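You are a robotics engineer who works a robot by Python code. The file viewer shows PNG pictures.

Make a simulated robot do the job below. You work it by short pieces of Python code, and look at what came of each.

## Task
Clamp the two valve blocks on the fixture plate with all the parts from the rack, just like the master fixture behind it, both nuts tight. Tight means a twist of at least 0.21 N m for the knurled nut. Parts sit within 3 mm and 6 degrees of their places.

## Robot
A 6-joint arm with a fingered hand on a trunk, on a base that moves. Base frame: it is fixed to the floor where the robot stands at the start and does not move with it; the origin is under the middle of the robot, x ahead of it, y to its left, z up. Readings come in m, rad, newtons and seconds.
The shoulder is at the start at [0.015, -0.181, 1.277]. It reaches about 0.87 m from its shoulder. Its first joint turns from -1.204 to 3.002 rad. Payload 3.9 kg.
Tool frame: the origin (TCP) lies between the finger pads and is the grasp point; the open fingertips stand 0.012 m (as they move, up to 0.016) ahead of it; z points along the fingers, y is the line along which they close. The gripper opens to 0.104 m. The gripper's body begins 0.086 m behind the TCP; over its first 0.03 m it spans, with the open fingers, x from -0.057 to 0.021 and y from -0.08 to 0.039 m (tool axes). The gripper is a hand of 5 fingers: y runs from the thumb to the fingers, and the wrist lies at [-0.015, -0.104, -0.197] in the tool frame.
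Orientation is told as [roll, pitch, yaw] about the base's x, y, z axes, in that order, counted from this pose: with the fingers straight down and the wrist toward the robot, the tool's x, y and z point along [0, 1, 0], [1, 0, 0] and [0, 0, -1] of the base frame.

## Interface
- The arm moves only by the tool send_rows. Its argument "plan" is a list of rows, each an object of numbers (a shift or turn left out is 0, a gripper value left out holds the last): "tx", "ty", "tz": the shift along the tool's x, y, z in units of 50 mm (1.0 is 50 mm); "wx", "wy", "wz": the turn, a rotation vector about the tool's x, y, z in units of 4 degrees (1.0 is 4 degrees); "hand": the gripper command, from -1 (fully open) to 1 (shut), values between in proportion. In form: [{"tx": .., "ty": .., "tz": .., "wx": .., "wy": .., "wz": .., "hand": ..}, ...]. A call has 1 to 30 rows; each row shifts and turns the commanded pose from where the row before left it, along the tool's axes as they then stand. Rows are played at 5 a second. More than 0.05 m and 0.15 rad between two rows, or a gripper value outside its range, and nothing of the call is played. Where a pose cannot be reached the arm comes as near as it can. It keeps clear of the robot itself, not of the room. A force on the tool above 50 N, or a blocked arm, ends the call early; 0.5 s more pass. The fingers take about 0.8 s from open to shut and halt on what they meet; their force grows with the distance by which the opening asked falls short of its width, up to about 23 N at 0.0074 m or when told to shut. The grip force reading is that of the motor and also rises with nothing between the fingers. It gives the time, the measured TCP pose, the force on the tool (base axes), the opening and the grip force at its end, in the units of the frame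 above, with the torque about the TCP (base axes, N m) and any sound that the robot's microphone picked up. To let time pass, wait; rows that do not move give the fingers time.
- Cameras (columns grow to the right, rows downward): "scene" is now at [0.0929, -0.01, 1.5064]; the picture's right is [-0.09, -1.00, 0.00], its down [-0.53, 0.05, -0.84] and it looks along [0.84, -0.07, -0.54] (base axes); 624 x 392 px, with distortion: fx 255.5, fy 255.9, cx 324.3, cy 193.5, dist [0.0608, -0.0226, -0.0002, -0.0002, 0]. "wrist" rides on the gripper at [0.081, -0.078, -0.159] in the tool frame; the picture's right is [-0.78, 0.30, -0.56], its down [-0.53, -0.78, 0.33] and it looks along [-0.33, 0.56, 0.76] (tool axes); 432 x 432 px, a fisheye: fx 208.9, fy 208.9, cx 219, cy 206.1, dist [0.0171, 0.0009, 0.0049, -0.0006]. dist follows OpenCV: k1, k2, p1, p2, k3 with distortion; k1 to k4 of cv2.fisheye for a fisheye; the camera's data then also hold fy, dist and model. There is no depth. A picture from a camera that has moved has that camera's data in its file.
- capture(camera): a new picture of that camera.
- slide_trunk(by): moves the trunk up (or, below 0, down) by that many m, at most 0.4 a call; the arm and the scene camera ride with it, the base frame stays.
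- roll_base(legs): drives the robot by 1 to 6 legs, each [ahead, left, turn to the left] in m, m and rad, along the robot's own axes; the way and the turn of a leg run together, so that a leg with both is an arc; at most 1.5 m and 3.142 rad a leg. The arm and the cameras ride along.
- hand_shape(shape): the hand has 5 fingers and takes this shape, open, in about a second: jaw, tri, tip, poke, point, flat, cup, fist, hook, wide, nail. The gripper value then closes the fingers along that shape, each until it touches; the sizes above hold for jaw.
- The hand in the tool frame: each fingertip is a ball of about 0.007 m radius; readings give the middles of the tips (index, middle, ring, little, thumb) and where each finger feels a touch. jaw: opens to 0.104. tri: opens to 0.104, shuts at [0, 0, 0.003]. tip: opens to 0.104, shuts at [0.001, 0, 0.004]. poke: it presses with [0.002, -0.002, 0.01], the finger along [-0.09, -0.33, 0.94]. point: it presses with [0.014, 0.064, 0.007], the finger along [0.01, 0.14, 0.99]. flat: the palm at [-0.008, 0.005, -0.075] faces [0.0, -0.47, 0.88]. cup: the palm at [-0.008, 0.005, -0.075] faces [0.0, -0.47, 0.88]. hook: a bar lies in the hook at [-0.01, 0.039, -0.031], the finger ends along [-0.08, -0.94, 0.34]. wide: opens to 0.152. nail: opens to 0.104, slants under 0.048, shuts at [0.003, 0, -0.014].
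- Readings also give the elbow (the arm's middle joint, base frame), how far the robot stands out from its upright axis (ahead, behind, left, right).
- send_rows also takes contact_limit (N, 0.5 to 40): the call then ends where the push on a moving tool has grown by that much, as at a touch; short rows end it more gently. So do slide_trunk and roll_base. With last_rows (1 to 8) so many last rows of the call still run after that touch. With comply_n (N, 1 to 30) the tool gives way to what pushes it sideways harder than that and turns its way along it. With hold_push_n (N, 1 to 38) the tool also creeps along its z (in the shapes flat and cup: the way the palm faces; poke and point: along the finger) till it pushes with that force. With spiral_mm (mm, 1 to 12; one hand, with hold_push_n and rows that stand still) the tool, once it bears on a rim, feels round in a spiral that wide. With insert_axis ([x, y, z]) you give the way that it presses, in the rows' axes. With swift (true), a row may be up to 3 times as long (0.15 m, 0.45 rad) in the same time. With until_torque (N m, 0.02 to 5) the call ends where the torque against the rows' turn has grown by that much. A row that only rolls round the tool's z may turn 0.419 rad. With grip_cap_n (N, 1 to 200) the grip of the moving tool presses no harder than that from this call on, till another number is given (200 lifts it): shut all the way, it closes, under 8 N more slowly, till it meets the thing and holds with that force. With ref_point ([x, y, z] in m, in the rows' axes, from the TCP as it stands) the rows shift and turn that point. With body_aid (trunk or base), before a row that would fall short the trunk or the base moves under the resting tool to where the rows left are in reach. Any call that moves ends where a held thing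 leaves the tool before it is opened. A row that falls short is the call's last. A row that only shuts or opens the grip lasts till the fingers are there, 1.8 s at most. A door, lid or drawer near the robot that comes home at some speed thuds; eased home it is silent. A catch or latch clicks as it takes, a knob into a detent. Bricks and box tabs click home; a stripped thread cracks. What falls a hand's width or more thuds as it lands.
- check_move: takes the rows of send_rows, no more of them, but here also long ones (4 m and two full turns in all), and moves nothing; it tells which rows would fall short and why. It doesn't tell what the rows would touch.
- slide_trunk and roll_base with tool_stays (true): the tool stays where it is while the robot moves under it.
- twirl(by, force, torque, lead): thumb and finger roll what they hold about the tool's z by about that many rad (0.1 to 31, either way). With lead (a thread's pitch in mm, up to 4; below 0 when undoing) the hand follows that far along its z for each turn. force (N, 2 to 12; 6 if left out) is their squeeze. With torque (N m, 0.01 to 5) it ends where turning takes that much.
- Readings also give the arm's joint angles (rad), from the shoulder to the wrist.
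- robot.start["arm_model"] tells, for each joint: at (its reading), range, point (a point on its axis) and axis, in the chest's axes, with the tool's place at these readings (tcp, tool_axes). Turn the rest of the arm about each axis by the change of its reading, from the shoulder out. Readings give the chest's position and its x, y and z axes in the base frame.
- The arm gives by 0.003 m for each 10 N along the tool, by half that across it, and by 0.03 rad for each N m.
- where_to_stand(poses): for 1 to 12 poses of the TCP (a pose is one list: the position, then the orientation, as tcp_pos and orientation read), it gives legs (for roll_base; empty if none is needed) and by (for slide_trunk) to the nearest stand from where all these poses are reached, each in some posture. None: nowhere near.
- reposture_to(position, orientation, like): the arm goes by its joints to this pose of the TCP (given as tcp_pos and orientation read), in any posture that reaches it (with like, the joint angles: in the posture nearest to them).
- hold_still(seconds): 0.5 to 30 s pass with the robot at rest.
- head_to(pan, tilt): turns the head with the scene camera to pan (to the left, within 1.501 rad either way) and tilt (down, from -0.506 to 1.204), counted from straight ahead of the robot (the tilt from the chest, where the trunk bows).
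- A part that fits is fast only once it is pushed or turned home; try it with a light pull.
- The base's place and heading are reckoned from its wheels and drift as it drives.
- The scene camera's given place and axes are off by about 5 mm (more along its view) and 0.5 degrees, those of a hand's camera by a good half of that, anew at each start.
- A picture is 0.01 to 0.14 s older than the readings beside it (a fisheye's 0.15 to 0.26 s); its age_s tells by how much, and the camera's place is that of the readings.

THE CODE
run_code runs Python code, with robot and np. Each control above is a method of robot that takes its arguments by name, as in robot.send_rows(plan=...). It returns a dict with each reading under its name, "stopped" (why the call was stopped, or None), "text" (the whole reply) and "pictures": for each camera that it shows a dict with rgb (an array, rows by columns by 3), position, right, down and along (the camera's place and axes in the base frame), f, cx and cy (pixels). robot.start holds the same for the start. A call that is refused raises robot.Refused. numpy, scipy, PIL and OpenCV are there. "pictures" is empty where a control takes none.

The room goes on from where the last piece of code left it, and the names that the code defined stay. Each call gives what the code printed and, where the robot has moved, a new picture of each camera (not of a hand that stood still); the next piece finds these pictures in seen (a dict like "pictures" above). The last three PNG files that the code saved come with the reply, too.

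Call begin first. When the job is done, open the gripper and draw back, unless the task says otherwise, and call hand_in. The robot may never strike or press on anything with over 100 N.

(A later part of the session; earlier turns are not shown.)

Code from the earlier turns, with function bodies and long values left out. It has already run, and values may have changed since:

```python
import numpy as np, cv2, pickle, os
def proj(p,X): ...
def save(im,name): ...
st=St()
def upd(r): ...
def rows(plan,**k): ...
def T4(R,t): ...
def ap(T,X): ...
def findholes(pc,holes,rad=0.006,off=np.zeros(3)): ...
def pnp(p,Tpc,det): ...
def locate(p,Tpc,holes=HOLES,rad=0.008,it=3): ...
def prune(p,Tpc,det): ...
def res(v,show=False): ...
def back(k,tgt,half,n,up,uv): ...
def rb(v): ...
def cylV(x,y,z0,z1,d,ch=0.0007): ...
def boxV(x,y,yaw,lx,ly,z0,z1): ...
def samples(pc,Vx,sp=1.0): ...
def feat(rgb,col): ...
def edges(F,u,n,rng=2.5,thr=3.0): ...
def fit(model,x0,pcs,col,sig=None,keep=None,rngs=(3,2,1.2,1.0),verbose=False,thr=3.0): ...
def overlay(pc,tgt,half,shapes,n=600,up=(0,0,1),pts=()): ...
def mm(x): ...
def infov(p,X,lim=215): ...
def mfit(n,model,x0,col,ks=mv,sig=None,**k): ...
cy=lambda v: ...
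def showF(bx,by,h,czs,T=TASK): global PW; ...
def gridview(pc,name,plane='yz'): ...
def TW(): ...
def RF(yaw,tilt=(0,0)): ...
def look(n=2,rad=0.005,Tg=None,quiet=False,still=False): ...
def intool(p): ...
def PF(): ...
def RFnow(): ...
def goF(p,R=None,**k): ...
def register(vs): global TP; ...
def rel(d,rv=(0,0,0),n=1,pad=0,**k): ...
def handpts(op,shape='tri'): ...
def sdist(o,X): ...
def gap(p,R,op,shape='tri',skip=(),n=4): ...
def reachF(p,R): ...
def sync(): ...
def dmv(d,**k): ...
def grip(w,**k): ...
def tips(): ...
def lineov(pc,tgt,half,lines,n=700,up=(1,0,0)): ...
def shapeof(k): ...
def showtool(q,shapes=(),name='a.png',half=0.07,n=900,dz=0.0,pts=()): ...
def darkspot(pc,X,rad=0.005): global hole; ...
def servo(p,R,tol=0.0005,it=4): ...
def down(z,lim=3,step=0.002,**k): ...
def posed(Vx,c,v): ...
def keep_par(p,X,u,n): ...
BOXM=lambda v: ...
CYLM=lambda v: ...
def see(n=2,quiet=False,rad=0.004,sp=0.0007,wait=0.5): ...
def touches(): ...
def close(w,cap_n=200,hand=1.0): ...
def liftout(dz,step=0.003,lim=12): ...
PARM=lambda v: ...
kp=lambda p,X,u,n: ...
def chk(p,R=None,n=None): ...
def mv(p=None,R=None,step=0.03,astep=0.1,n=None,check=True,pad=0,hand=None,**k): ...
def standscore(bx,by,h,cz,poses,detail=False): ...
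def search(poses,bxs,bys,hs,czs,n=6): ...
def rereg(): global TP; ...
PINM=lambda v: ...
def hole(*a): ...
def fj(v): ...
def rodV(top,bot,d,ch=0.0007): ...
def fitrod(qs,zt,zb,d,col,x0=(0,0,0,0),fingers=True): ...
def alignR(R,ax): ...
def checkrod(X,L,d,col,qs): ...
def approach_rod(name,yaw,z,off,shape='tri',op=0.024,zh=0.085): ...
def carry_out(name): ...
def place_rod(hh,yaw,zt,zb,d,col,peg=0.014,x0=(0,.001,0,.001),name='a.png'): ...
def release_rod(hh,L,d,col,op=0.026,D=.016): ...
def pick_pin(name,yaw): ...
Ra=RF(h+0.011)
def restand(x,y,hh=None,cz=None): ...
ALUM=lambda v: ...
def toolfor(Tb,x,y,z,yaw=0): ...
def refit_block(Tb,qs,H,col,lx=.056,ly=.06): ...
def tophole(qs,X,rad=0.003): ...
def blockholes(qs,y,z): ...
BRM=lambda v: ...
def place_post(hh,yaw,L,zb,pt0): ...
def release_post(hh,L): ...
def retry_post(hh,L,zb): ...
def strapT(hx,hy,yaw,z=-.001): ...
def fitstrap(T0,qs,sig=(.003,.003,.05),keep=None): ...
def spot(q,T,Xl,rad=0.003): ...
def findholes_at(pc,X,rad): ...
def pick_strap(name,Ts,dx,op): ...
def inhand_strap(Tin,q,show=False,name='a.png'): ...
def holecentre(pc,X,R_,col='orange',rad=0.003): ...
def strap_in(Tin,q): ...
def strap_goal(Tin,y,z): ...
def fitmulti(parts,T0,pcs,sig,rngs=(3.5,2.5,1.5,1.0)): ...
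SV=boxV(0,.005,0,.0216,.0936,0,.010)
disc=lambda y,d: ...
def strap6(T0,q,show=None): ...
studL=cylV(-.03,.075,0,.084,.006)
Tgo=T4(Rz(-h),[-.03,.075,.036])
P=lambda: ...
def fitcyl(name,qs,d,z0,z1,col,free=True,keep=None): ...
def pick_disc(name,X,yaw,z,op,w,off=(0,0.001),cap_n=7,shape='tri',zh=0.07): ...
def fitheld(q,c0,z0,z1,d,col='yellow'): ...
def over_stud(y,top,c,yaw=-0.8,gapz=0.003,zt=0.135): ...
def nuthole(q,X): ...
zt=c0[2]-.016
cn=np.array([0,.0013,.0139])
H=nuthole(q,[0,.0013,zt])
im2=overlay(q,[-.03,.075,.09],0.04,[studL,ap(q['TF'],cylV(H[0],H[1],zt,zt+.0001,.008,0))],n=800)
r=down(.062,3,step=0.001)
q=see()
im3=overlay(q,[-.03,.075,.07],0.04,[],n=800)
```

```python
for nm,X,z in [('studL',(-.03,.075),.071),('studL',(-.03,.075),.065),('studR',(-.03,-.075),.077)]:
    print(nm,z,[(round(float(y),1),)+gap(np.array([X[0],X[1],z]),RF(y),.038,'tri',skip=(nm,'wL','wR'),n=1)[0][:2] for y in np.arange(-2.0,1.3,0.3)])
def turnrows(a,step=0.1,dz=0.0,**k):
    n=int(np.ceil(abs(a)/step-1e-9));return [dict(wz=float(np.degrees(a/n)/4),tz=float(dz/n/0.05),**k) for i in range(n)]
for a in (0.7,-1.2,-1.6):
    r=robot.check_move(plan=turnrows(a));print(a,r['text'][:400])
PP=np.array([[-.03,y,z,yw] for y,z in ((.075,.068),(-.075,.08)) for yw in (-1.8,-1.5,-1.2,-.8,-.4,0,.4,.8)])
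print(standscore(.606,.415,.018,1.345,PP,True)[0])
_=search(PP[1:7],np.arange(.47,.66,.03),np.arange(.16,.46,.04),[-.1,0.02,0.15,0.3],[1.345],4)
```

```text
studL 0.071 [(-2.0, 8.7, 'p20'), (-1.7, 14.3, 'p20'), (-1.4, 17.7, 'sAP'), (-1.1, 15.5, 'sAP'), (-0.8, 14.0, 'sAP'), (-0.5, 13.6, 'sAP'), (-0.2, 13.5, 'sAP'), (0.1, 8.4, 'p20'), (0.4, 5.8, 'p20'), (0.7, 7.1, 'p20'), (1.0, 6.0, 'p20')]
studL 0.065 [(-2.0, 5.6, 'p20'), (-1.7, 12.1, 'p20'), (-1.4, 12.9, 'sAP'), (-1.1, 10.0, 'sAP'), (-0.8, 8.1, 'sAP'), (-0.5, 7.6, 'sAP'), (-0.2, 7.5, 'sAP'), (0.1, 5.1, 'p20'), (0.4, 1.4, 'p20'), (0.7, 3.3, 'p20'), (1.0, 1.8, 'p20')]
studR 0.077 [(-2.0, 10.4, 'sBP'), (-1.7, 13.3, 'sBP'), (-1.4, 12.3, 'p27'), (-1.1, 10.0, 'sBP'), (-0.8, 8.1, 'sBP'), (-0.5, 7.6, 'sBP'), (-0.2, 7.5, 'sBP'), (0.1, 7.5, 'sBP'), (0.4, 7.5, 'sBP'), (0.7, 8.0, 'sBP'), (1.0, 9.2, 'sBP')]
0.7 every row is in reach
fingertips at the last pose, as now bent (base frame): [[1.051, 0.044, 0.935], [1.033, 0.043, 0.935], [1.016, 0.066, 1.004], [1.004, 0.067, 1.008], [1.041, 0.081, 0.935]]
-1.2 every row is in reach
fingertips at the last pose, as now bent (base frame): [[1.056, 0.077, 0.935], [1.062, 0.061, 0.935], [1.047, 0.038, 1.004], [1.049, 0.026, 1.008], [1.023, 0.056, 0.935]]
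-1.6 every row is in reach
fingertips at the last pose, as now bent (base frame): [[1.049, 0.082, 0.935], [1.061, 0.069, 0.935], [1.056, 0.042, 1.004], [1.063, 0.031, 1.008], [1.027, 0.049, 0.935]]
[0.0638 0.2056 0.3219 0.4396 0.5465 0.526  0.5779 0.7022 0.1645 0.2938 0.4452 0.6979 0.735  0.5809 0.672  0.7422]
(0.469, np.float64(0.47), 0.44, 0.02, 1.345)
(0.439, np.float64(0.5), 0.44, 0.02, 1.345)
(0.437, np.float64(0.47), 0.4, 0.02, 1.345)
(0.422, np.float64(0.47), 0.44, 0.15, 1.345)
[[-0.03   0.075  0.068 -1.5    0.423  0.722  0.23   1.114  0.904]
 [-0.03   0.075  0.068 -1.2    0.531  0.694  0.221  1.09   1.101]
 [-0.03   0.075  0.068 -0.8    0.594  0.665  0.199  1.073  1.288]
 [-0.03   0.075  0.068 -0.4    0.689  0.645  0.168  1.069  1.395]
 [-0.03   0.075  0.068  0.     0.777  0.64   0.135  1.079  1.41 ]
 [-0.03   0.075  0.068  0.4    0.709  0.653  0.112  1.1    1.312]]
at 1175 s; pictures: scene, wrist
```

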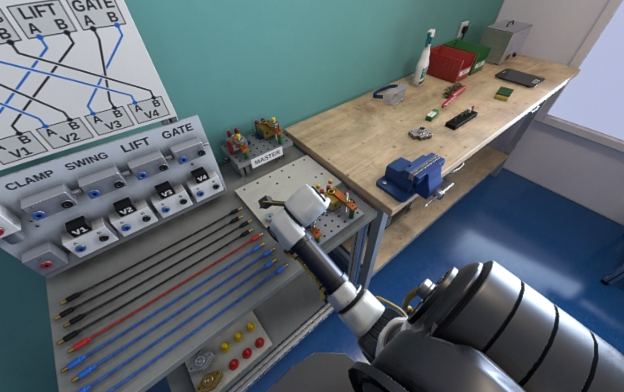

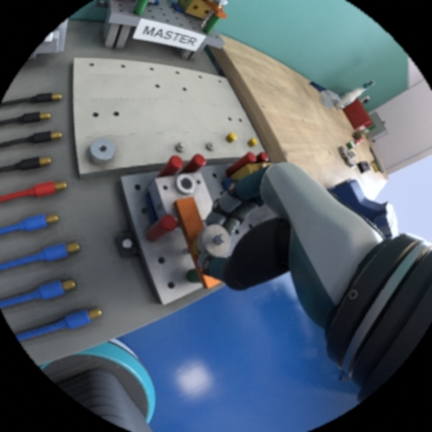

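```python
def snd(r): return [l for l in r['text'].split('\n') if any(w in l.lower() for w in ('sound','hear','click','crack','thud','micro'))]
def rep(r,tag=''):
    print(tag,'F',mm(PF()),'yaw',round(float(np.arctan2(RFnow()[1,1],RFnow()[0,1])),3),'f',r['wrist_force'],'M',r['moment'],'op',r['opening'],'g',r['grasp_force'],r['stopped'],snd(r))
dmv([-0.0005,-0.0003,0])
r=rows([{}]*4,hold_push_n=3);rep(r,'push')
try:
    r=rows(turnrows(0.66,0.06),hold_push_n=3,until_torque=0.15,ref_point=[0,0.001,0]);rep(r,'turn')
except robot.Refused as e: print(e)
q=see();print(touches())
im3=overlay(q,[-.03,.075,.07],0.04,[],n=800);save(im3,'a.png')
```

```text
push F [-30.6  76.1  71.7] yaw -0.808 f [0.2, -0.1, 2.8] M [0.01, -0.02, -0.05] op 0.0242 g 10.0 None []
turn F [-30.3  76.3  70.6] yaw -1.469 f [1.0, 1.0, 3.0] M [-0.04, -0.02, 0.01] op 0.0243 g 10.0 None []
see v373 holes 0 tcpF [-31.5  76.1  71.1] o [  -0.7    0.1 -808. ] upd [ 0.3  0.  -0.1] vs read [-1.2 -0.2  0.5] F [0.96, 1.74, 2.82]
['touch: [[0.0059, 0.0139, 0.0043], [-0.0057, 0.015, 0.0044], -, -, [-0.0012, -0.0136, 0.0037]]']
at 1179 s; pictures: scene, wrist, a.png
```

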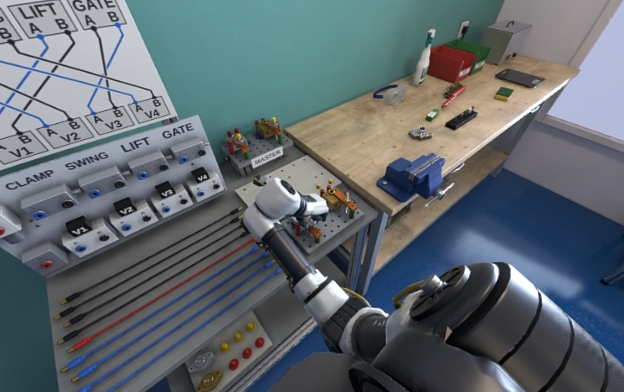

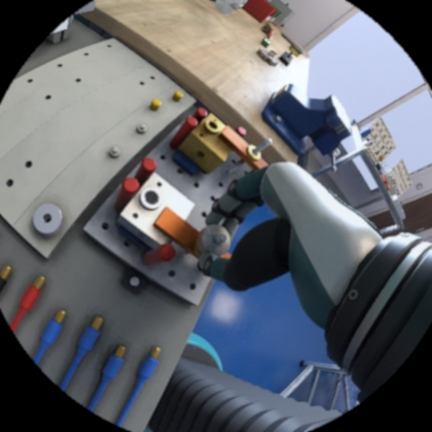

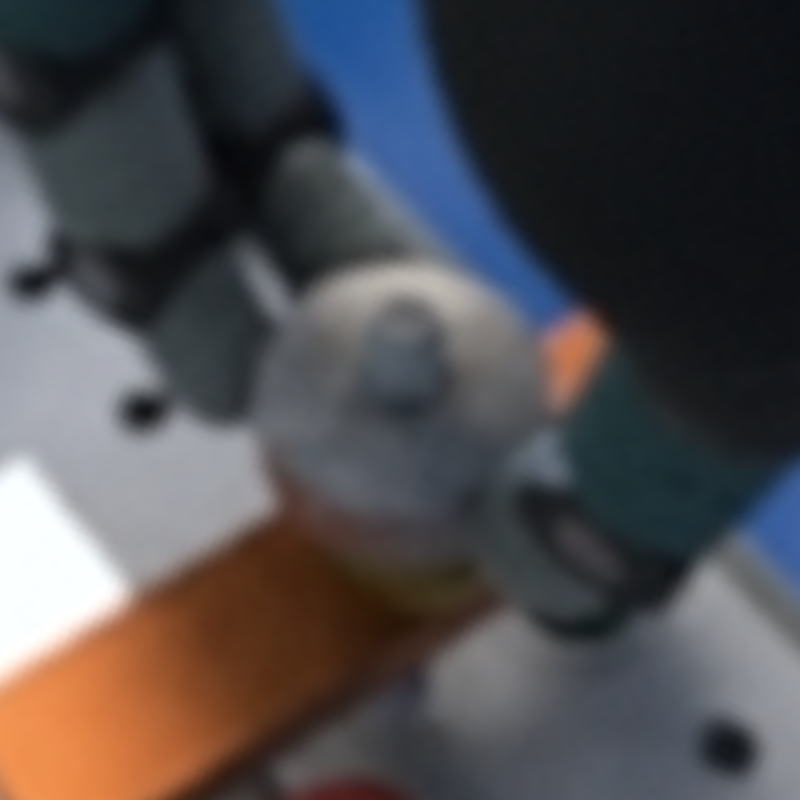

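```python
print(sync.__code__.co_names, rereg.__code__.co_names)
def resync(off=(0,0,0)):
    st.T=T4(RFnow(),PF()+np.array(off))
resync();q=see(sp=0.002)
grip(0.038);q=see();print(touches())
def nutz(q,y,z0):
    out=[]
    m=lambda v:cylV(-.03,y,v[0]-0.0008,v[0],.030,0.0001)
    return m
R0_=RF(-0.02);p=np.array([-.03,.075,.0708])-R0_@[0,.001,0]
mv(p,R0_,astep=0.12);q=see();print(touches())
im=overlay(q,[-.03,.075,.07],0.04,[cylV(-.03,.075,.0625,.073,.0305)],n=800);save(im,'a.png')
```

```text
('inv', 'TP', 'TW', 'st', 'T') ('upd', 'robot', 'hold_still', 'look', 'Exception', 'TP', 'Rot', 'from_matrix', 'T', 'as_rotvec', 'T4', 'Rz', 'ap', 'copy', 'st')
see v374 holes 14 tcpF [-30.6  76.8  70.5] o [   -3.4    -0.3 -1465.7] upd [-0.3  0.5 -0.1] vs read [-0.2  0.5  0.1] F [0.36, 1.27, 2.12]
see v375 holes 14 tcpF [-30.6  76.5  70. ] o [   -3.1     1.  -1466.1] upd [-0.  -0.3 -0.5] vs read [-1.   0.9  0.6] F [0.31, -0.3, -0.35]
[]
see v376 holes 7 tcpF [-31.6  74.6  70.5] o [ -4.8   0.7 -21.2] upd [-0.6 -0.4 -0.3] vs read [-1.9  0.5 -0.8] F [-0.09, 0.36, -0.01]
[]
at 1186 s; pictures: scene, wrist, a.png
```

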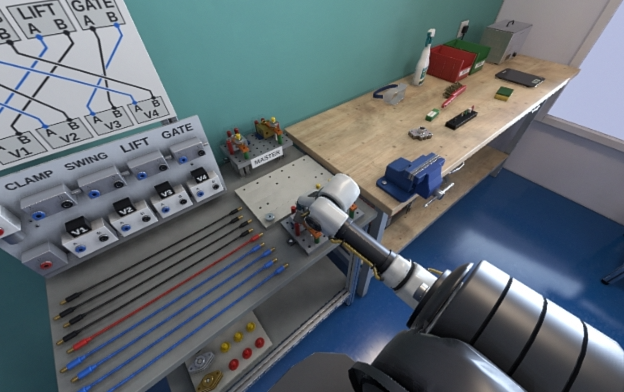

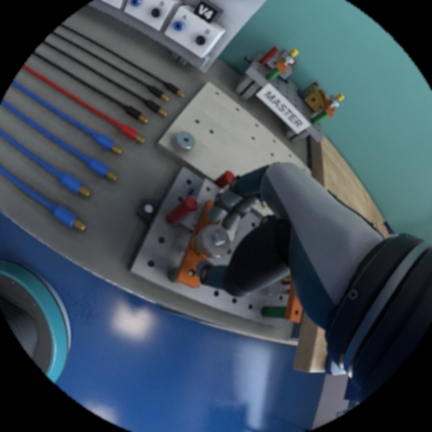

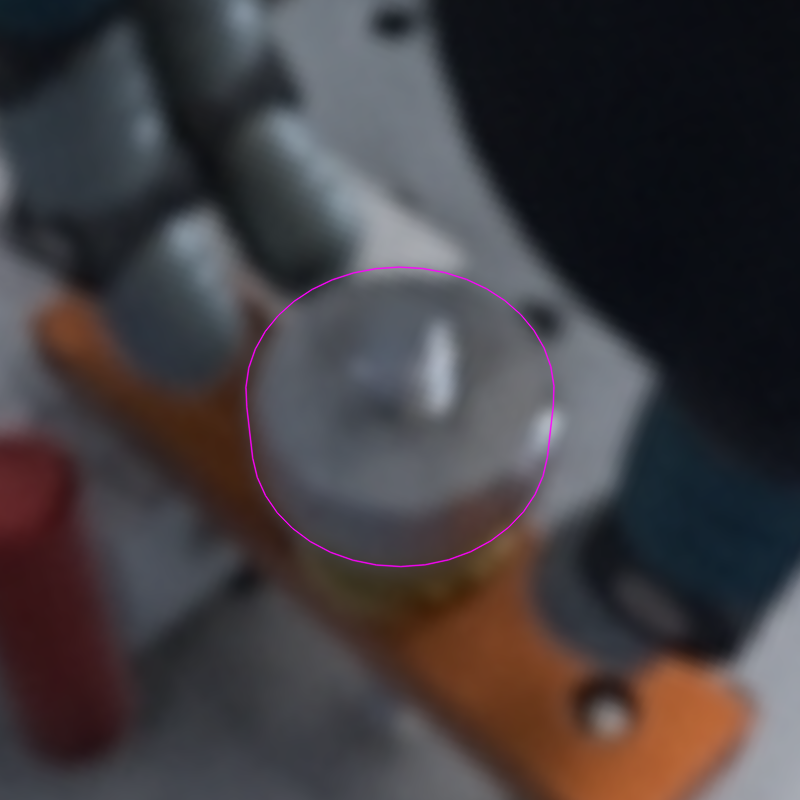

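```python
def nuttop(q,y,z0):
    def kp(p,X,u,n):
        ok=np.ones(len(u),bool);tp=ap(p['TF'],p['tips'])
        for c_,r_ in [(tp[4],11),(tp[0],8),(tp[1],8)]: ok&=np.linalg.norm(u-proj(p,c_),axis=1)>r_
        return ok
    m=lambda v:cylV(-.03+v[1],y+v[2],v[0]-0.0105,v[0],.0305)
    v,inf=fit(m,[z0,0,0],[q],'any',sig=[.003,.0005,.0005],keep=kp,rngs=(2,1.5,1.0));return v[0],inf['n'],inf['rms']
LOG=[]
def stroke(y,z,ya=-0.02,yb=-1.47,push=2,tq=0.12,cap_n=10,step=0.1):
    Ra=RF(ya);p=np.array([-.03,y,z])-Ra@[0,.001,0]
    mv(p,Ra,astep=0.14);q=see(quiet=True)
    e=p-st.T[:3,3]
    if np.abs(e).max()>0.0008: dmv(e);q=see(quiet=True)
    r=rows([{'hand':1.0}],grip_cap_n=cap_n);r=upd(robot.hold_still(seconds=0.5));m0=r['moment'][2];f0=r['mean force'];z0=PF()[2];off=st.T[:3,3]-PF()
    k=dict(hold_push_n=push) if push else {}
    r=rows(turnrows(ya-yb,step),until_torque=tq,ref_point=[0,0.001,0],**k);stp=r['stopped'];m1=r['moment'][2];s_=snd(r)
    r=upd(robot.hold_still(seconds=0.5));yw=float(np.arctan2(RFnow()[1,1],RFnow()[0,1]))
    print('z',mm(z),'f0',f0,'Mz',m0,'->',m1,r['moment'][2],'f',r['mean force'],'dz',mm(PF()[2]-z0),'yaw',round(yw,2),'op',r['opening'],stp,s_)
    resync(off*[0,0,1]);return stp,ya-yw
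def letgo(y,zn):
    grip(0.038);q=see(quiet=True,sp=0.002);t=nuttop(q,y,zn);print('   nut top',mm(t[0]),t[1:],'tool',mm(st.T[:3,3]),len(q['det']),touches());return q,t[0]
zn=.0725;tot=0.66
for i in range(4):
    stp,a=stroke(.075,zn-.002);tot+=a
    if stp: break
    q,t=letgo(.075,zn);zn=0.5*zn+0.5*t;LOG.append((tot,t))
im=overlay(q,[-.03,.075,.07],0.04,[cylV(-.03,.075,t-.0105,t,.0305)],n=800);save(im,'a.png')
```

```text
z 70.5 f0 [1.29, -0.25, 0.72] Mz -0.02 -> 0.01 0.09 f [-0.57, -1.27, 1.66] dz -0.7 yaw -1.47 op 0.0234 None []
   nut top 71.9 (94, 0.44) tool [-29.4  76.6  69. ] 15 []
z 70.2 f0 [1.87, -0.16, 0.77] Mz 0.02 -> 0.04 0.02 f [-1.96, -1.64, 2.46] dz -0.9 yaw -1.48 op 0.0214 None []
   nut top 72.2 (90, 0.35) tool [-29.7  75.9  68.7] 13 []
z 70.2 f0 [1.38, 0.24, -0.43] Mz 0.01 -> 0.07 0.02 f [-1.11, -1.89, 1.86] dz -1.0 yaw -1.47 op 0.0227 None []
   nut top 71.2 (93, 0.42) tool [-29.5  76.2  68. ] 14 []
z 69.7 f0 [0.9, 0.16, -0.05] Mz 0.04 -> 0.06 0.02 f [-0.76, -1.63, 2.16] dz 0.5 yaw -1.48 op 0.02 None []
   nut top 71.0 (94, 0.37) tool [-29.8  75.8  67.7] 14 []
at 1233 s; pictures: scene, wrist, a.png
```

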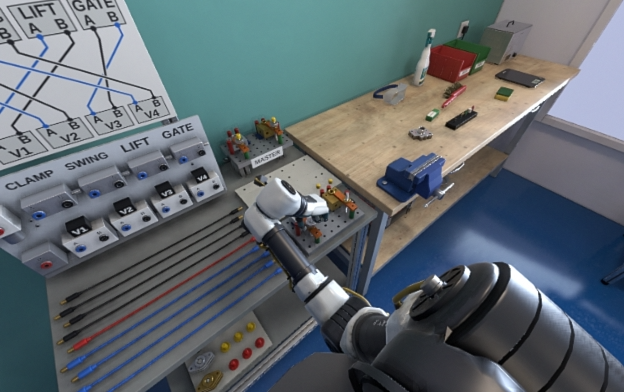

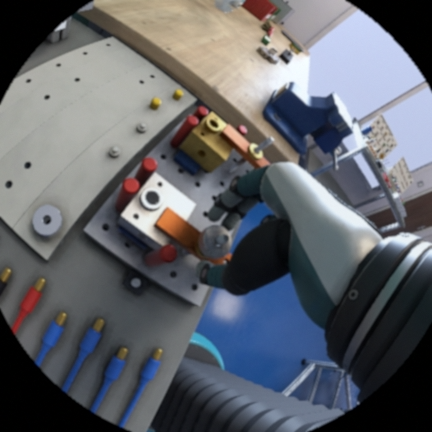

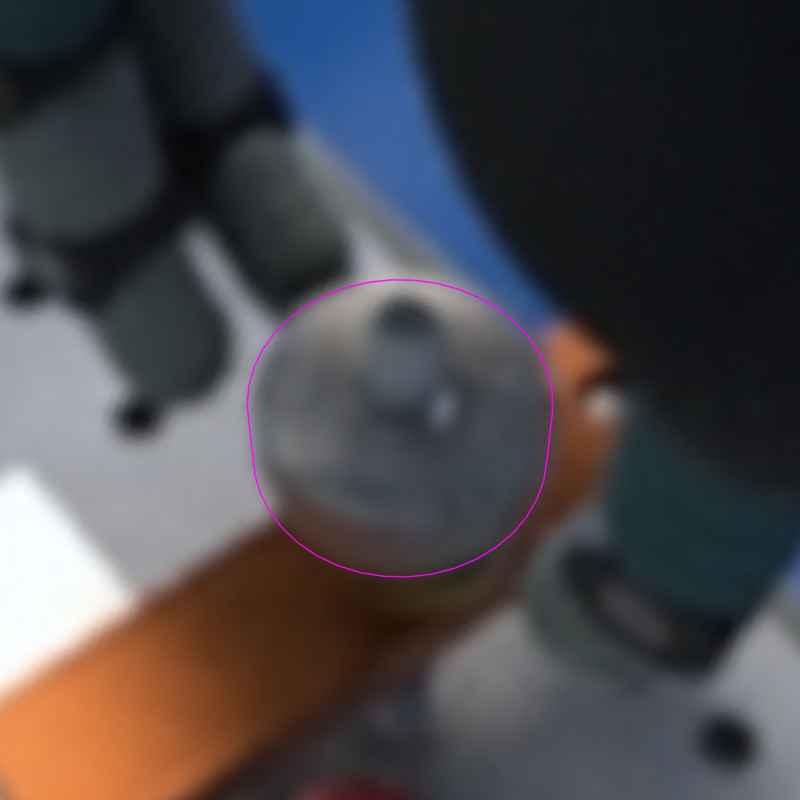

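```python
zn=.0710
for i in range(6):
    stp,a=stroke(.075,zn-.0018,push=0);tot+=a
    if stp: break
    q,t=letgo(.075,zn);zn=0.5*(zn-0.0003)+0.5*t;LOG.append((tot,t))
print(np.round(np.array(LOG)*[1,1000],1).tolist())
q=see()
im=overlay(q,[-.03,.075,.07],0.04,[cylV(-.03,.075,t-.0105,t,.0305)],n=800);save(im,'a.png')
```

```text
z 69.2 f0 [-0.42, -0.27, -0.09] Mz 0.03 -> 0.04 0.03 f [-1.63, -1.71, -0.03] dz 0.9 yaw -1.48 op 0.0235 None []
   nut top 71.3 (90, 0.27) tool [-29.6  77.   68.9] 14 []
z 69.2 f0 [1.03, -0.65, -0.18] Mz 0.0 -> 0.01 0.04 f [-3.02, -2.18, 0.24] dz 1.6 yaw -1.47 op 0.022 None []
   nut top 70.0 (88, 0.26) tool [-28.7  76.   68.7] 14 []
z 68.6 f0 [0.02, 0.4, 0.05] Mz 0.01 -> 0.05 0.0 f [-2.68, 0.16, 0.2] dz 0.3 yaw -1.47 op 0.0206 None []
   nut top 70.4 (83, 0.31) tool [-29.5  75.3  68.7] 14 []
z 68.4 f0 [0.46, 0.23, 0.01] Mz 0.05 -> 0.01 0.04 f [-1.01, -1.62, 0.22] dz -0.7 yaw -1.47 op 0.0224 None []
   nut top 70.0 (88, 0.3) tool [-29.5  76.6  68.3] 14 []
z 68.2 f0 [0.5, 0.25, 0.32] Mz -0.02 -> 0.03 0.02 f [-1.01, -0.44, -0.34] dz -0.8 yaw -1.47 op 0.0218 None []
   nut top 69.8 (91, 0.41) tool [-29.5  76.1  68.5] 13 []
z 68.0 f0 [1.11, 1.26, 0.47] Mz 0.01 -> 0.05 0.02 f [-1.84, -0.43, 0.39] dz 0.3 yaw -1.48 op 0.0204 None []
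   nut top 68.9 (84, 0.34) tool [-29.6  75.5  67.9] 13 []
[[2.1, 71.9], [3.6, 72.2], [5.0, 71.2], [6.5, 71.0], [7.9, 71.3], [9.4, 70.0], [10.8, 70.4], [12.3, 70.0], [13.7, 69.8], [15.2, 68.9]]
see v403 holes 13 tcpF [-29.6  75.5  67.9] o [    3.      3.8 -1471.8] upd [-0.  -0.1  0. ] vs read [-0.4  0.5  0.9] F [-0.3, -0.07, -0.2]
at 1303 s; pictures: scene, wrist, a.png
```

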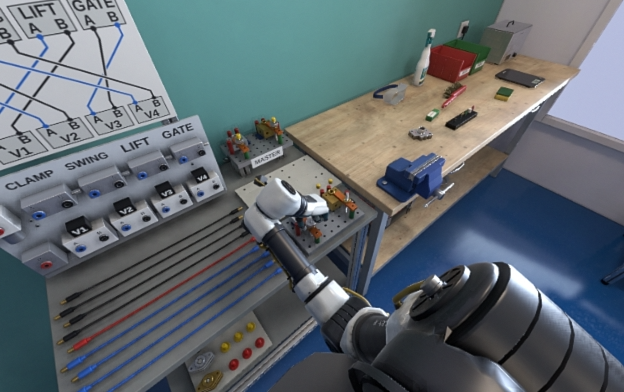

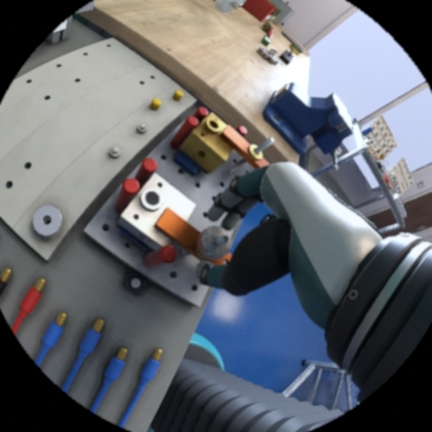

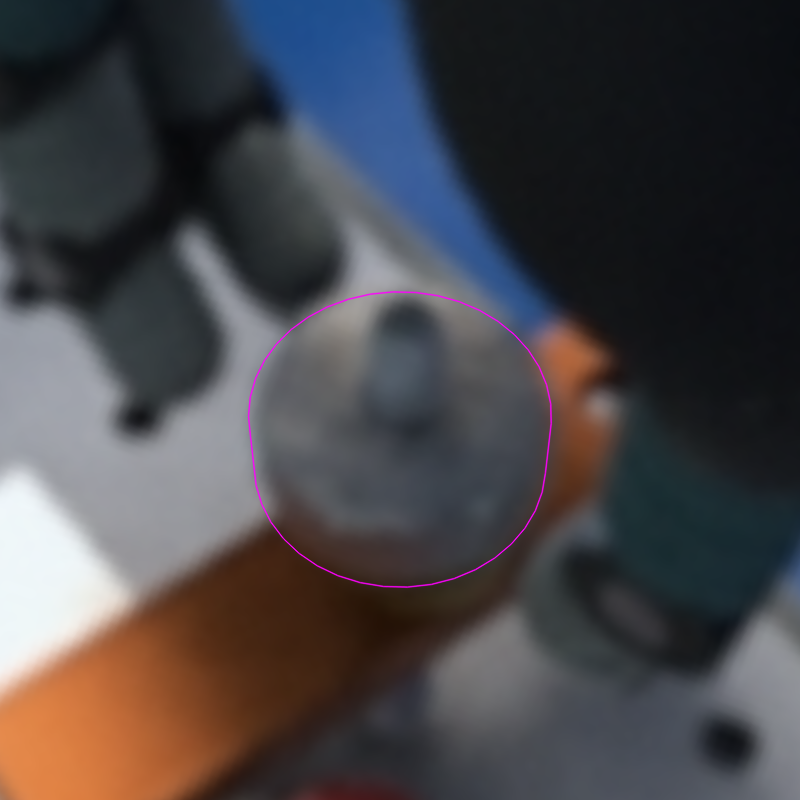

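```python
zn=.0690
for i in range(8):
    stp,a=stroke(.075,zn-.0018,push=0,step=0.08);tot+=a
    if stp: break
    q,t=letgo(.075,zn);zn=0.5*(zn-0.0003)+0.5*t;LOG.append((tot,t))
q=see(sp=0.002);print(touches());print(st.r['text'])
im=overlay(q,[-.03,.075,.06],0.06,[ap(Tgo,SV)],n=800);save(im,'a.png')
```

```text
z 67.2 f0 [0.5, 0.83, 0.05] Mz 0.02 -> 0.07 0.05 f [-2.61, -3.46, 0.82] dz -2.2 yaw -1.48 op 0.0201 None []
   nut top 67.1 (85, 0.33) tool [-29.9  74.9  66.1] 13 []
z 66.1 f0 [1.15, 1.07, 0.05] Mz 0.02 -> 0.02 0.02 f [1.87, -0.33, -0.16] dz -1.1 yaw -1.46 op 0.0235 None []
   nut top 70.5 (81, 0.35) tool [-30.2  76.7  65.8] 13 []
z 67.2 f0 [1.79, -1.54, -0.23] Mz -0.04 -> 0.04 0.03 f [-1.83, -3.09, 0.22] dz -1.1 yaw -1.48 op 0.0246 None []
   nut top 68.7 (87, 0.38) tool [-29.1  77.   67. ] 13 []
z 66.9 f0 [-0.34, 0.93, -0.17] Mz 0.03 -> 0.01 0.01 f [-2.56, 1.54, 0.16] dz 0.4 yaw -1.47 op 0.0222 None []
   nut top 67.3 (77, 0.29) tool [-28.6  76.3  65.8] 14 []
z 66.1 f0 [0.47, -0.54, 0.19] Mz -0.01 -> 0.01 -0.01 f [-1.94, -1.06, 0.07] dz 0.5 yaw -1.47 op 0.0231 None []
   nut top 67.6 (86, 0.33) tool [-30.2  76.4  65.6] 13 []
z 65.8 f0 [1.39, -1.43, 0.16] Mz -0.02 -> 0.01 0.04 f [0.12, -3.57, 0.2] dz -1.1 yaw -1.47 op 0.023 None []
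   nut top 69.0 (85, 0.31) tool [-29.4  77.6  65.2] 12 []
z 66.4 f0 [-0.07, 0.61, -0.12] Mz 0.05 -> 0.07 0.05 f [-2.62, -0.3, 0.03] dz 1.2 yaw -1.47 op 0.0195 None []
   nut top 69.2 (83, 0.27) tool [-28.9  76.6  65.6] 14 []
z 66.7 f0 [-0.76, 0.14, 0.12] Mz 0.04 -> 0.15 0.14 f [-1.63, -0.18, -0.05] dz -0.0 yaw -1.47 op 0.0242 None []
   nut top 67.6 (89, 0.26) tool [-29.3  76.5  65.4] 13 []
see v427 holes 13 tcpF [-29.2  76.5  65.4] o [   -0.4     2.9 -1469.9] upd [ 0.  -0.   0.1] vs read [-0.8  0.5  0.3] F [-0.18, 0.0, 0.05]
[]
clock: 1411.0
tcp_pos: [1.0427, 0.0627, 0.9321]
orientation: [-0.002, 0.002, -1.506]
wrist_force: [-0.1, 0.0, -0.8]
mean force: [-0.18, 0.0, 0.05]
moment: [-0.01, 0.02, -0.02]
opening: 0.0385
grasp_force: 0.1
shape: tri
fingertips: [[0.0095, 0.0259, 0.0039], [-0.0082, 0.0262, 0.0042], [-0.0249, -0.0068, -0.055], [-0.036, -0.0082, -0.0619], [0.0002, -0.0268, 0.0037]]
joint angles: [0.272, 0.058, 0.0, 1.6, -0.604, -1.784, 1.349]
elbow: [0.7312, 0.2129, 1.034]
trunk travel left (down, up): [-0.447, 0.011]
robot x, y, heading: [0.6061, 0.4152, 0.018]
stands out: [0.466, 0.309, 0.285, 0.42]
chest position: [0.573, 0.408, 1.3427]
chest axes: [[0.9999, 0.0167, -0.0013], [-0.0166, 0.9999, 0.0023], [0.0013, -0.0023, 1.0]]
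head pan, tilt: [-0.749, 0.798]
at 1411 s; pictures: scene, wrist, a.png
```

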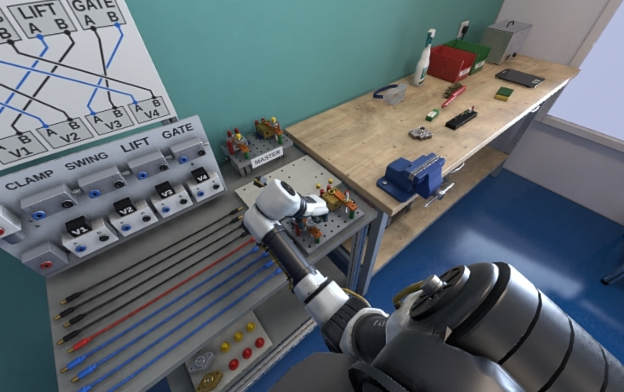

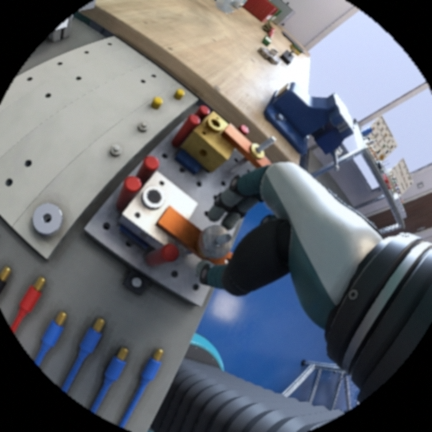

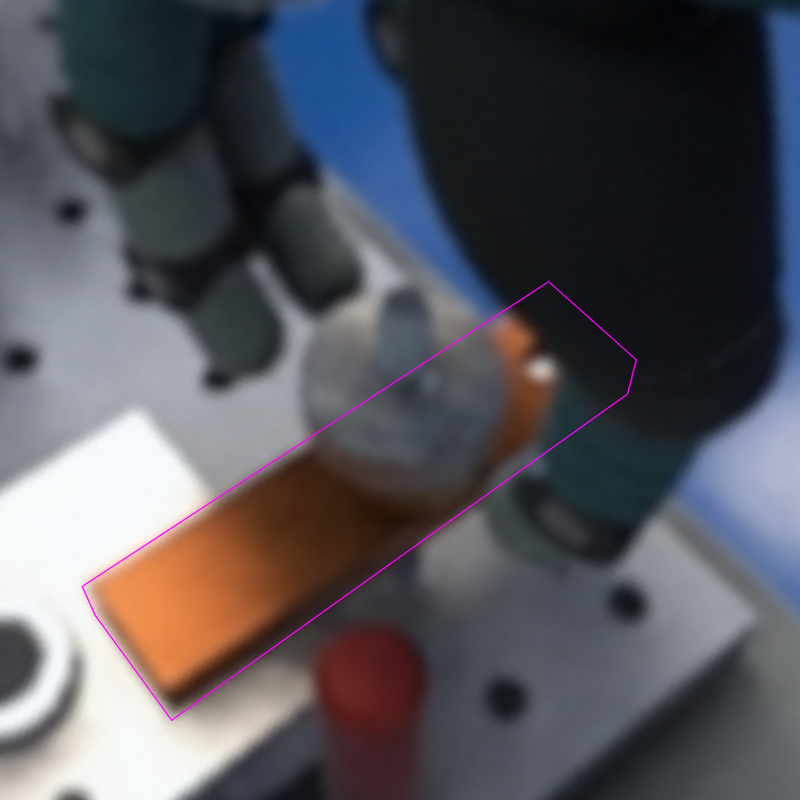

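```python
def mz(n=3):
    v=[upd(robot.hold_still(seconds=0.5))['moment'][2] for i in range(n)];return float(np.mean(v))
def regrip(y,z,ya,cap_n):
    Ra=RF(ya);p=np.array([-.03,y,z])-Ra@[0,.001,0]
    mv(p,Ra,astep=0.14);q=see(quiet=True)
    e=p-st.T[:3,3]
    if np.abs(e).max()>0.0007: dmv(e);q=see(quiet=True)
    b=mz(4);r=rows([{'hand':1.0}],grip_cap_n=cap_n);r=upd(robot.hold_still(seconds=0.5));print('bias',round(b,3),'closed',r['opening'],r['grasp_force'],r['mean force'],touches());return b
def tighten(goal,b,da=0.08,nmax=12):
    out=[]
    for i in range(nmax):
        r=rows(turnrows(da,0.04),ref_point=[0,0.001,0],until_torque=0.25);s_=snd(r);m=mz(2)-b
        yw=float(np.arctan2(RFnow()[1,1],RFnow()[0,1]));print(i,'yaw',round(yw,3),'Mz',round(m,3),'f',st.r['mean force'],'op',st.r['opening'],st.r['grasp_force'],r['stopped'],s_,touches());out.append(m)
        if m>goal or r['stopped'] or s_ or yw<-1.42: break
    return out
b=regrip(.075,.0657,-0.4,20)
o=tighten(0.30,b,nmax=8)
```

```text
bias -0.007 closed 0.0222 14.4 [-0.49, -0.24, 0.04] ['touch: [[0.0065, 0.0145, 0.0034], [-0.0066, 0.0141, 0.004], -, -, [-0.0004, -0.0135, 0.0032]]']
0 yaw -0.478 Mz 0.083 f [-1.66, 1.16, -0.16] op 0.0204 19.7 None [] ['touch: [[0.0052, 0.0137, 0.0029], [-0.0079, 0.0143, 0.0041], -, -, [-0.0013, -0.014, 0.0032]]']
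1 yaw -0.559 Mz 0.173 f [-2.31, 1.78, -1.46] op 0.0202 19.9 None [] ['touch: [[0.0065, 0.0131, 0.0028], [-0.0069, 0.014, 0.0039], -, -, [-0.0003, -0.0144, 0.0022]]']
2 yaw -0.642 Mz 0.148 f [-2.73, 0.26, -2.48] op 0.0202 19.7 None [] ['touch: [[0.0052, 0.0138, 0.0035], [-0.006, 0.0145, 0.0034], -, -, [-0.0002, -0.0141, 0.0029]]']
3 yaw -0.717 Mz 0.208 f [-1.42, -1.66, -0.03] op 0.0203 19.9 None [] ['touch: [[0.0063, 0.0136, 0.0036], [-0.006, 0.013, 0.0034], -, -, [0.0013, -0.0142, 0.0033]]']
4 yaw -0.795 Mz 0.172 f [-0.63, -1.11, -0.16] op 0.0203 20.4 None [] ['touch: [[0.006, 0.0141, 0.0037], [-0.0053, 0.0144, 0.004], -, -, [0.0009, -0.0136, 0.0037]]']
5 yaw -0.877 Mz 0.188 f [-1.59, -1.28, 0.0] op 0.0203 20.2 None [] ['touch: [[0.0059, 0.0139, 0.0034], [-0.0052, 0.0136, 0.0035], -, -, [0.0007, -0.0144, 0.0031]]']
6 yaw -0.951 Mz 0.203 f [-2.42, 0.47, -1.03] op 0.0203 19.8 None [] ['touch: [[0.0062, 0.0142, 0.0032], [-0.0063, 0.0135, 0.004], -, -, [0.0018, -0.014, 0.0036]]']
7 yaw -1.04 Mz 0.213 f [-2.72, 0.3, -2.16] op 0.0203 20.1 None [] ['touch: [[0.006, 0.0145, 0.0033], [-0.0058, 0.0136, 0.0045], -, -, [0.0001, -0.0138, 0.0028]]']
at 1433 s; pictures: scene, wrist
```

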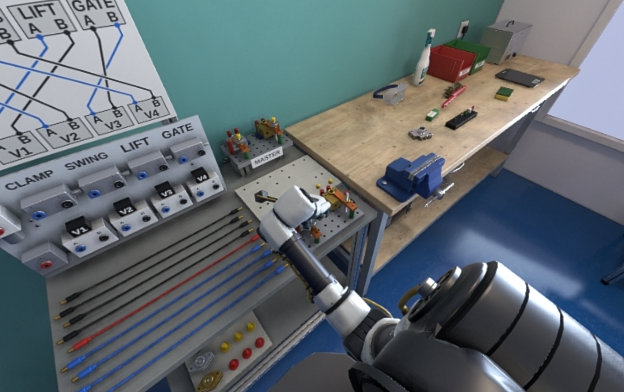

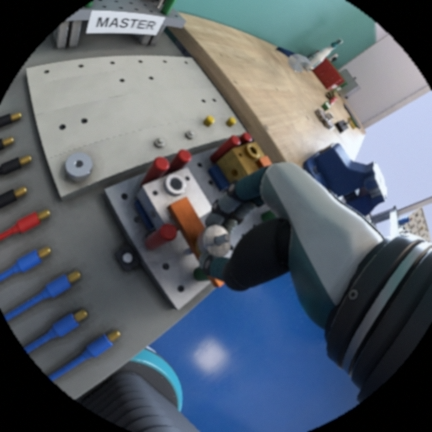

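```python
o=tighten(0.30,b,da=0.1,nmax=4)
resync();grip(0.038);q=see(sp=0.002)
b=regrip(.075,.0657,-0.15,23)
o=tighten(0.31,b,da=0.1,nmax=8)
```

```text
0 yaw -1.137 Mz 0.233 f [-2.75, 0.49, 0.2] op 0.0204 19.9 None [] ['touch: [[0.0058, 0.0144, 0.0031], [-0.0063, 0.013, 0.0039], -, -, [0.0008, -0.0137, 0.0026]]']
1 yaw -1.233 Mz 0.253 f [-1.37, 1.86, -1.73] op 0.0204 19.3 None [] ['touch: [[0.0069, 0.0144, 0.003], [-0.0072, 0.0128, 0.004], -, -, [-0.0004, -0.0137, 0.0025]]']
2 yaw -1.334 Mz 0.278 f [-0.98, 0.48, -2.2] op 0.0204 19.8 None [] ['touch: [[0.006, 0.0136, 0.003], [-0.0073, 0.0137, 0.0036], -, -, [0.0, -0.0141, 0.0025]]']
3 yaw -1.439 Mz 0.268 f [-2.01, 1.88, -1.64] op 0.0199 20.1 None [] ['touch: [[0.0067, 0.0144, 0.0032], [-0.0071, 0.0125, 0.0035], -, -, [-0.0001, -0.0148, 0.0032]]']
see v430 holes 14 tcpF [-28.7  75.9  66.5] o [   -0.4    -5.1 -1444.6] upd [-0.4 -0.1  0.7] vs read [-0.8  0.5 -1.2] F [0.43, -0.07, -0.03]
bias 0.018 closed 0.0183 22.5 [1.13, 1.33, 0.6] ['touch: [[0.0076, 0.013, 0.0045], [-0.0072, 0.0131, 0.0041], -, -, [-0.0002, -0.0142, 0.003]]']
0 yaw -0.243 Mz 0.098 f [2.37, 2.02, 0.27] op 0.0178 22.8 None [] ['touch: [[0.0074, 0.0132, 0.004], [-0.007, 0.0132, 0.0042], -, -, [-0.0011, -0.0136, 0.0026]]']
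1 yaw -0.34 Mz 0.217 f [3.05, 1.91, 0.03] op 0.0176 23.5 None [] ['touch: [[0.0079, 0.0128, 0.0041], [-0.0074, 0.0122, 0.0037], -, -, [-0.0005, -0.0138, 0.0025]]']
2 yaw -0.442 Mz 0.302 f [3.43, 0.14, 0.14] op 0.0175 23.2 None [] ['touch: [[0.0066, 0.0129, 0.0038], [-0.0075, 0.0124, 0.0044], -, -, [0.0017, -0.0135, 0.0038]]']
3 yaw -0.541 Mz 0.007 f [17.21, 2.9, -0.25] op 0.0131 22.9 None [] ['touch: [[0.0062, 0.0068, 0.0026], [-0.0069, 0.0112, 0.004], -, -, [0.0102, -0.0035, 0.0005]]']
4 yaw -0.646 Mz 0.053 f [17.59, 5.01, 0.26] op 0.0132 22.8 None [] ['touch: [[0.0053, 0.0072, 0.0032], [-0.0076, 0.0115, 0.0029], -, -, [0.0088, -0.0048, 0.0]]']
5 yaw -0.744 Mz 0.107 f [19.83, 5.3, -0.11] op 0.0132 22.8 None [] ['touch: [[0.0053, 0.0064, 0.0032], [-0.0085, 0.0119, 0.004], -, -, [0.0082, -0.0055, 0.0001]]']
6 yaw -0.844 Mz 0.113 f [19.92, 1.77, 0.32] op 0.0058 22.9 None [] ['touch: [[0.0065, 0.0059, 0.0041], [-0.011, 0.0103, 0.0048], -, -, [0.0087, -0.0032, 0.0009]]']
7 yaw -0.942 Mz 0.157 f [20.23, 1.43, -1.57] op 0.005 22.8 None [] ['touch: [[0.0069, 0.0047, 0.0037], [-0.0114, 0.0105, 0.006], -, -, [0.007, -0.001, 0.0015]]']
at 1468 s; pictures: scene, wrist
```

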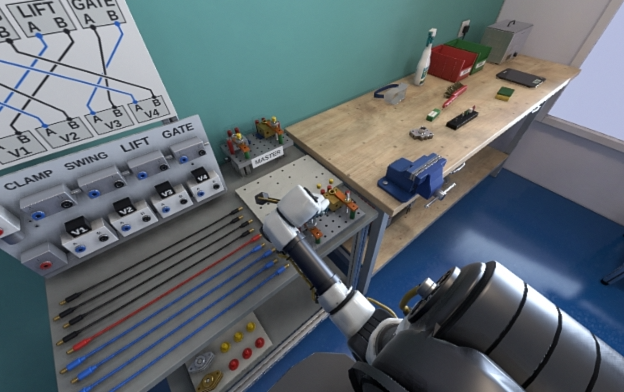

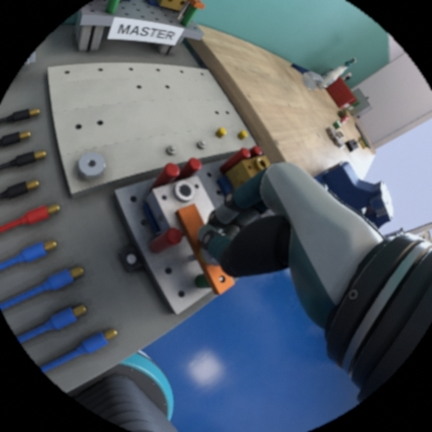

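```python
grip(0.040);r=upd(robot.hold_still(seconds=0.5));print(r['mean force'],r['moment'],r['opening'],touches(),r['fingertips'])
resync();q=see(sp=0.003);print(touches())
im=overlay(q,[-.03,.075,.06],0.06,[ap(Tgo,SV),cylV(-.03,.075,.057,.0675,.0305),studL],n=800);save(im,'a.png')
```

```text
[-0.16, -0.01, 0.26] [0.0, 0.03, -0.01] 0.0421 [] [[0.0079, 0.0272, 0.0043], [-0.0089, 0.0279, 0.003], [-0.0242, -0.0072, -0.0552], [-0.0356, -0.0077, -0.062], [0.0001, -0.0277, 0.0029]]
see v433 holes 13 tcpF [-21.2  77.5  68.2] o [  12.   -13.8 -935.7] upd [-1.8  0.8  0.6] vs read [-1.9  0.9  0.7] F [-0.05, 0.37, 0.37]
[]
at 1471 s; pictures: scene, wrist, a.png
```

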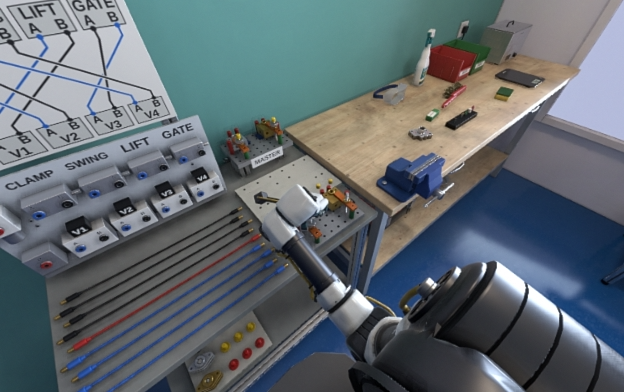

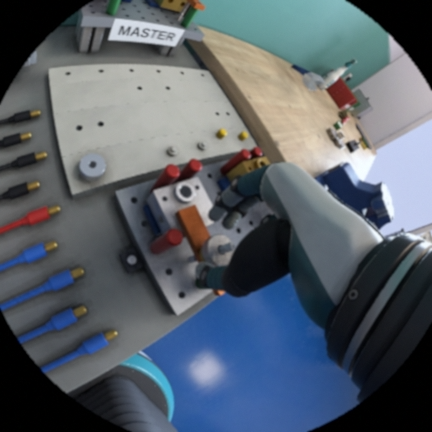

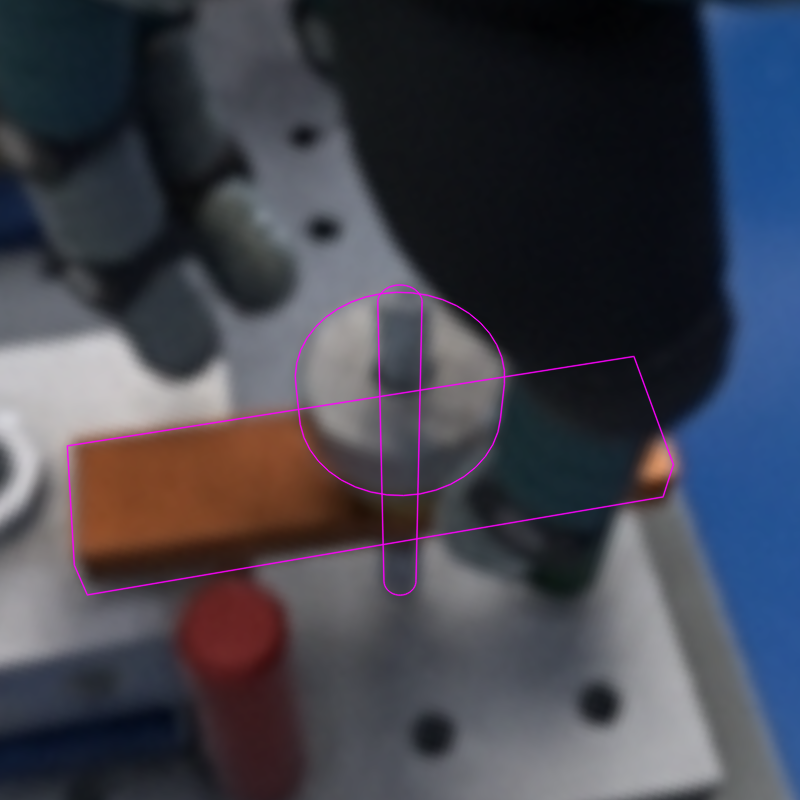

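```python
def tighten(goal,b,da=0.08,nmax=12):
    out=[]
    for i in range(nmax):
        r=rows(turnrows(da,0.04),ref_point=[0,0.001,0],until_torque=0.25);s_=snd(r);m=mz(2)-b
        yw=float(np.arctan2(RFnow()[1,1],RFnow()[0,1]));print(i,'yaw',round(yw,3),'Mz',round(m,3),'f',st.r['mean force'],'op',st.r['opening'],st.r['grasp_force'],r['stopped'],s_);out.append(m)
        if np.hypot(*st.r['mean force'][:2])>7: print('side force: opening');grip(0.04);break
        if m>goal or r['stopped'] or s_ or yw<-1.42: break
    return out
Ra=RF(-0.93);mv(np.array([-.03,.075,.066])-Ra@[0,.001,0],Ra,step=0.003);see()
b=regrip(.075,.0657,-0.75,20)
o=tighten(0.245,b,da=0.06,nmax=7)
grip(0.04);resync();q=see(sp=0.002)
```

```text
Traceback (most recent call last):
  File "code165", line 9, in <module>
    Ra=RF(-0.93);mv(np.array([-.03,.075,.066])-Ra@[0,.001,0],Ra,step=0.003);see()
                 ~~^^^^^^^^^^^^^^^^^^^^^^^^^^^^^^^^^^^^^^^^^^^^^^^^^^^^^^^^
Exception: off by [-8.1 -3.1 -1.5]
clock: 1472.6
tcp_pos: [1.0323, 0.0598, 0.9315]
orientation: [-0.01, 0.01, -0.982]
wrist_force: [0.7, 0.2, 1.0]
moment: [0.0, -0.04, -0.02]
opening: 0.0421
grasp_force: 0.1
shape: tri
fingertips: [[0.0079, 0.0272, 0.0043], [-0.0089, 0.0279, 0.003], [-0.0242, -0.0072, -0.0552], [-0.0356, -0.0077, -0.062], [0.0001, -0.0277, 0.0029]]
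joint angles: [0.105, 0.15, 0.0, 1.834, -0.384, -1.583, 0.929]
elbow: [0.6771, 0.181, 1.026]
joints allow a turn about the tool's z of: [0.873, -2.793]
trunk travel left (down, up): [-0.446, 0.011]
robot x, y, heading: [0.6061, 0.4152, 0.018]
stands out: [0.47, 0.309, 0.285, 0.421]
chest position: [0.5731, 0.4067, 1.3438]
chest axes: [[0.9999, 0.0167, -0.0009], [-0.0167, 0.9999, 0.0025], [0.0009, -0.0025, 1.0]]
head pan, tilt: [-0.749, 0.798]
at 1473 s; pictures: scene, wrist
```

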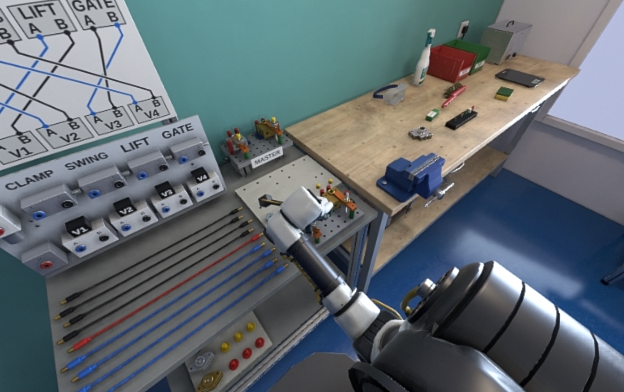

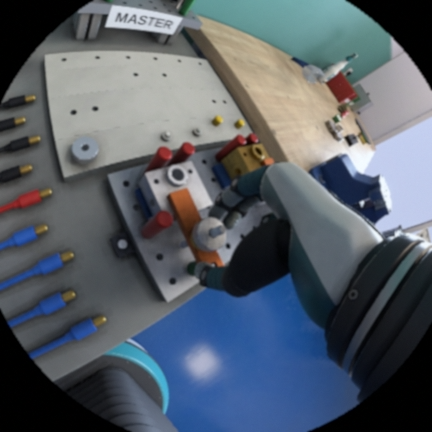

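```python
upd(robot.hold_still(seconds=0.5));resync();q=see(sp=0.003);print(touches())
mv(np.array([-.03,.075,.066])-Ra@[0,.001,0],Ra,step=0.003);q=see();print(touches())
```

```text
see v434 holes 11 tcpF [-39.6  74.4  64.4] o [ -11.5   10.6 -944.5] upd [-0.6  1.6  0.4] vs read [-0.7  1.5  0.3] F [-0.44, -0.08, 0.0]
[]
see v435 holes 10 tcpF [-31.1  75.7  65.4] o [   0.4    3.7 -926.3] upd [-0.5 -0.1 -0.6] vs read [ 0.1  0.7 -0.2] F [-0.22, 0.21, -0.03]
[]
at 1475 s; pictures: scene, wrist
```

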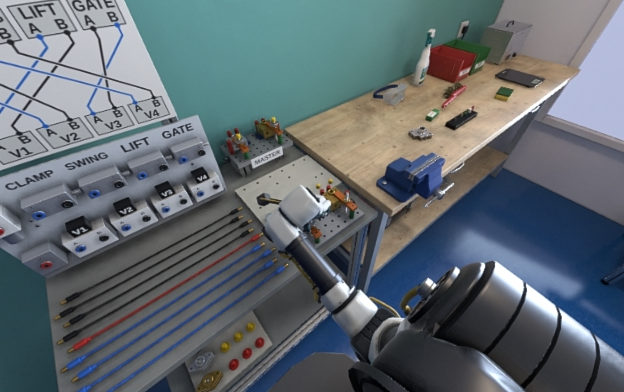

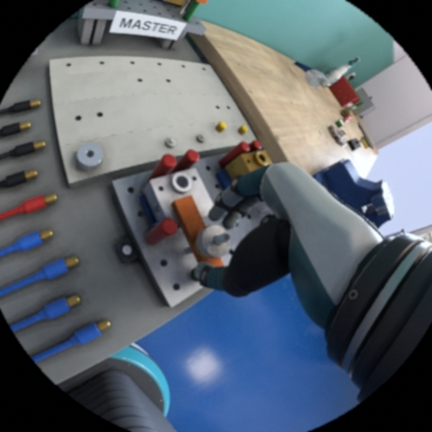

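```python
b=regrip(.075,.0657,-0.8,20)
upd(robot.hold_still(seconds=0.5))
o=tighten(0.25,b,da=0.06,nmax=7)
grip(0.04);resync();q=see(sp=0.002);print(touches())
```

```text
bias 0.005 closed 0.023 14.7 [-0.18, 0.3, -0.49] ['touch: [[0.0072, 0.0138, 0.003], [-0.0072, 0.0126, 0.0035], -, -, [-0.0003, -0.0142, 0.0028]]']
0 yaw -0.857 Mz 0.06 f [-2.38, 1.44, 0.25] op 0.021 19.9 None []
1 yaw -0.917 Mz 0.155 f [0.1, 0.56, 1.09] op 0.0209 20.1 None []
2 yaw -0.969 Mz 0.265 f [1.24, 1.29, 1.62] op 0.0206 19.8 None []
see v438 holes 11 tcpF [-30.3  76.2  64.1] o [  -1.6    2.1 -975.5] upd [-0.6  0.5  0.2] vs read [-0.6  0.5  0.1] F [-0.38, -0.11, 0.05]
[]
at 1490 s; pictures: scene, wrist
```

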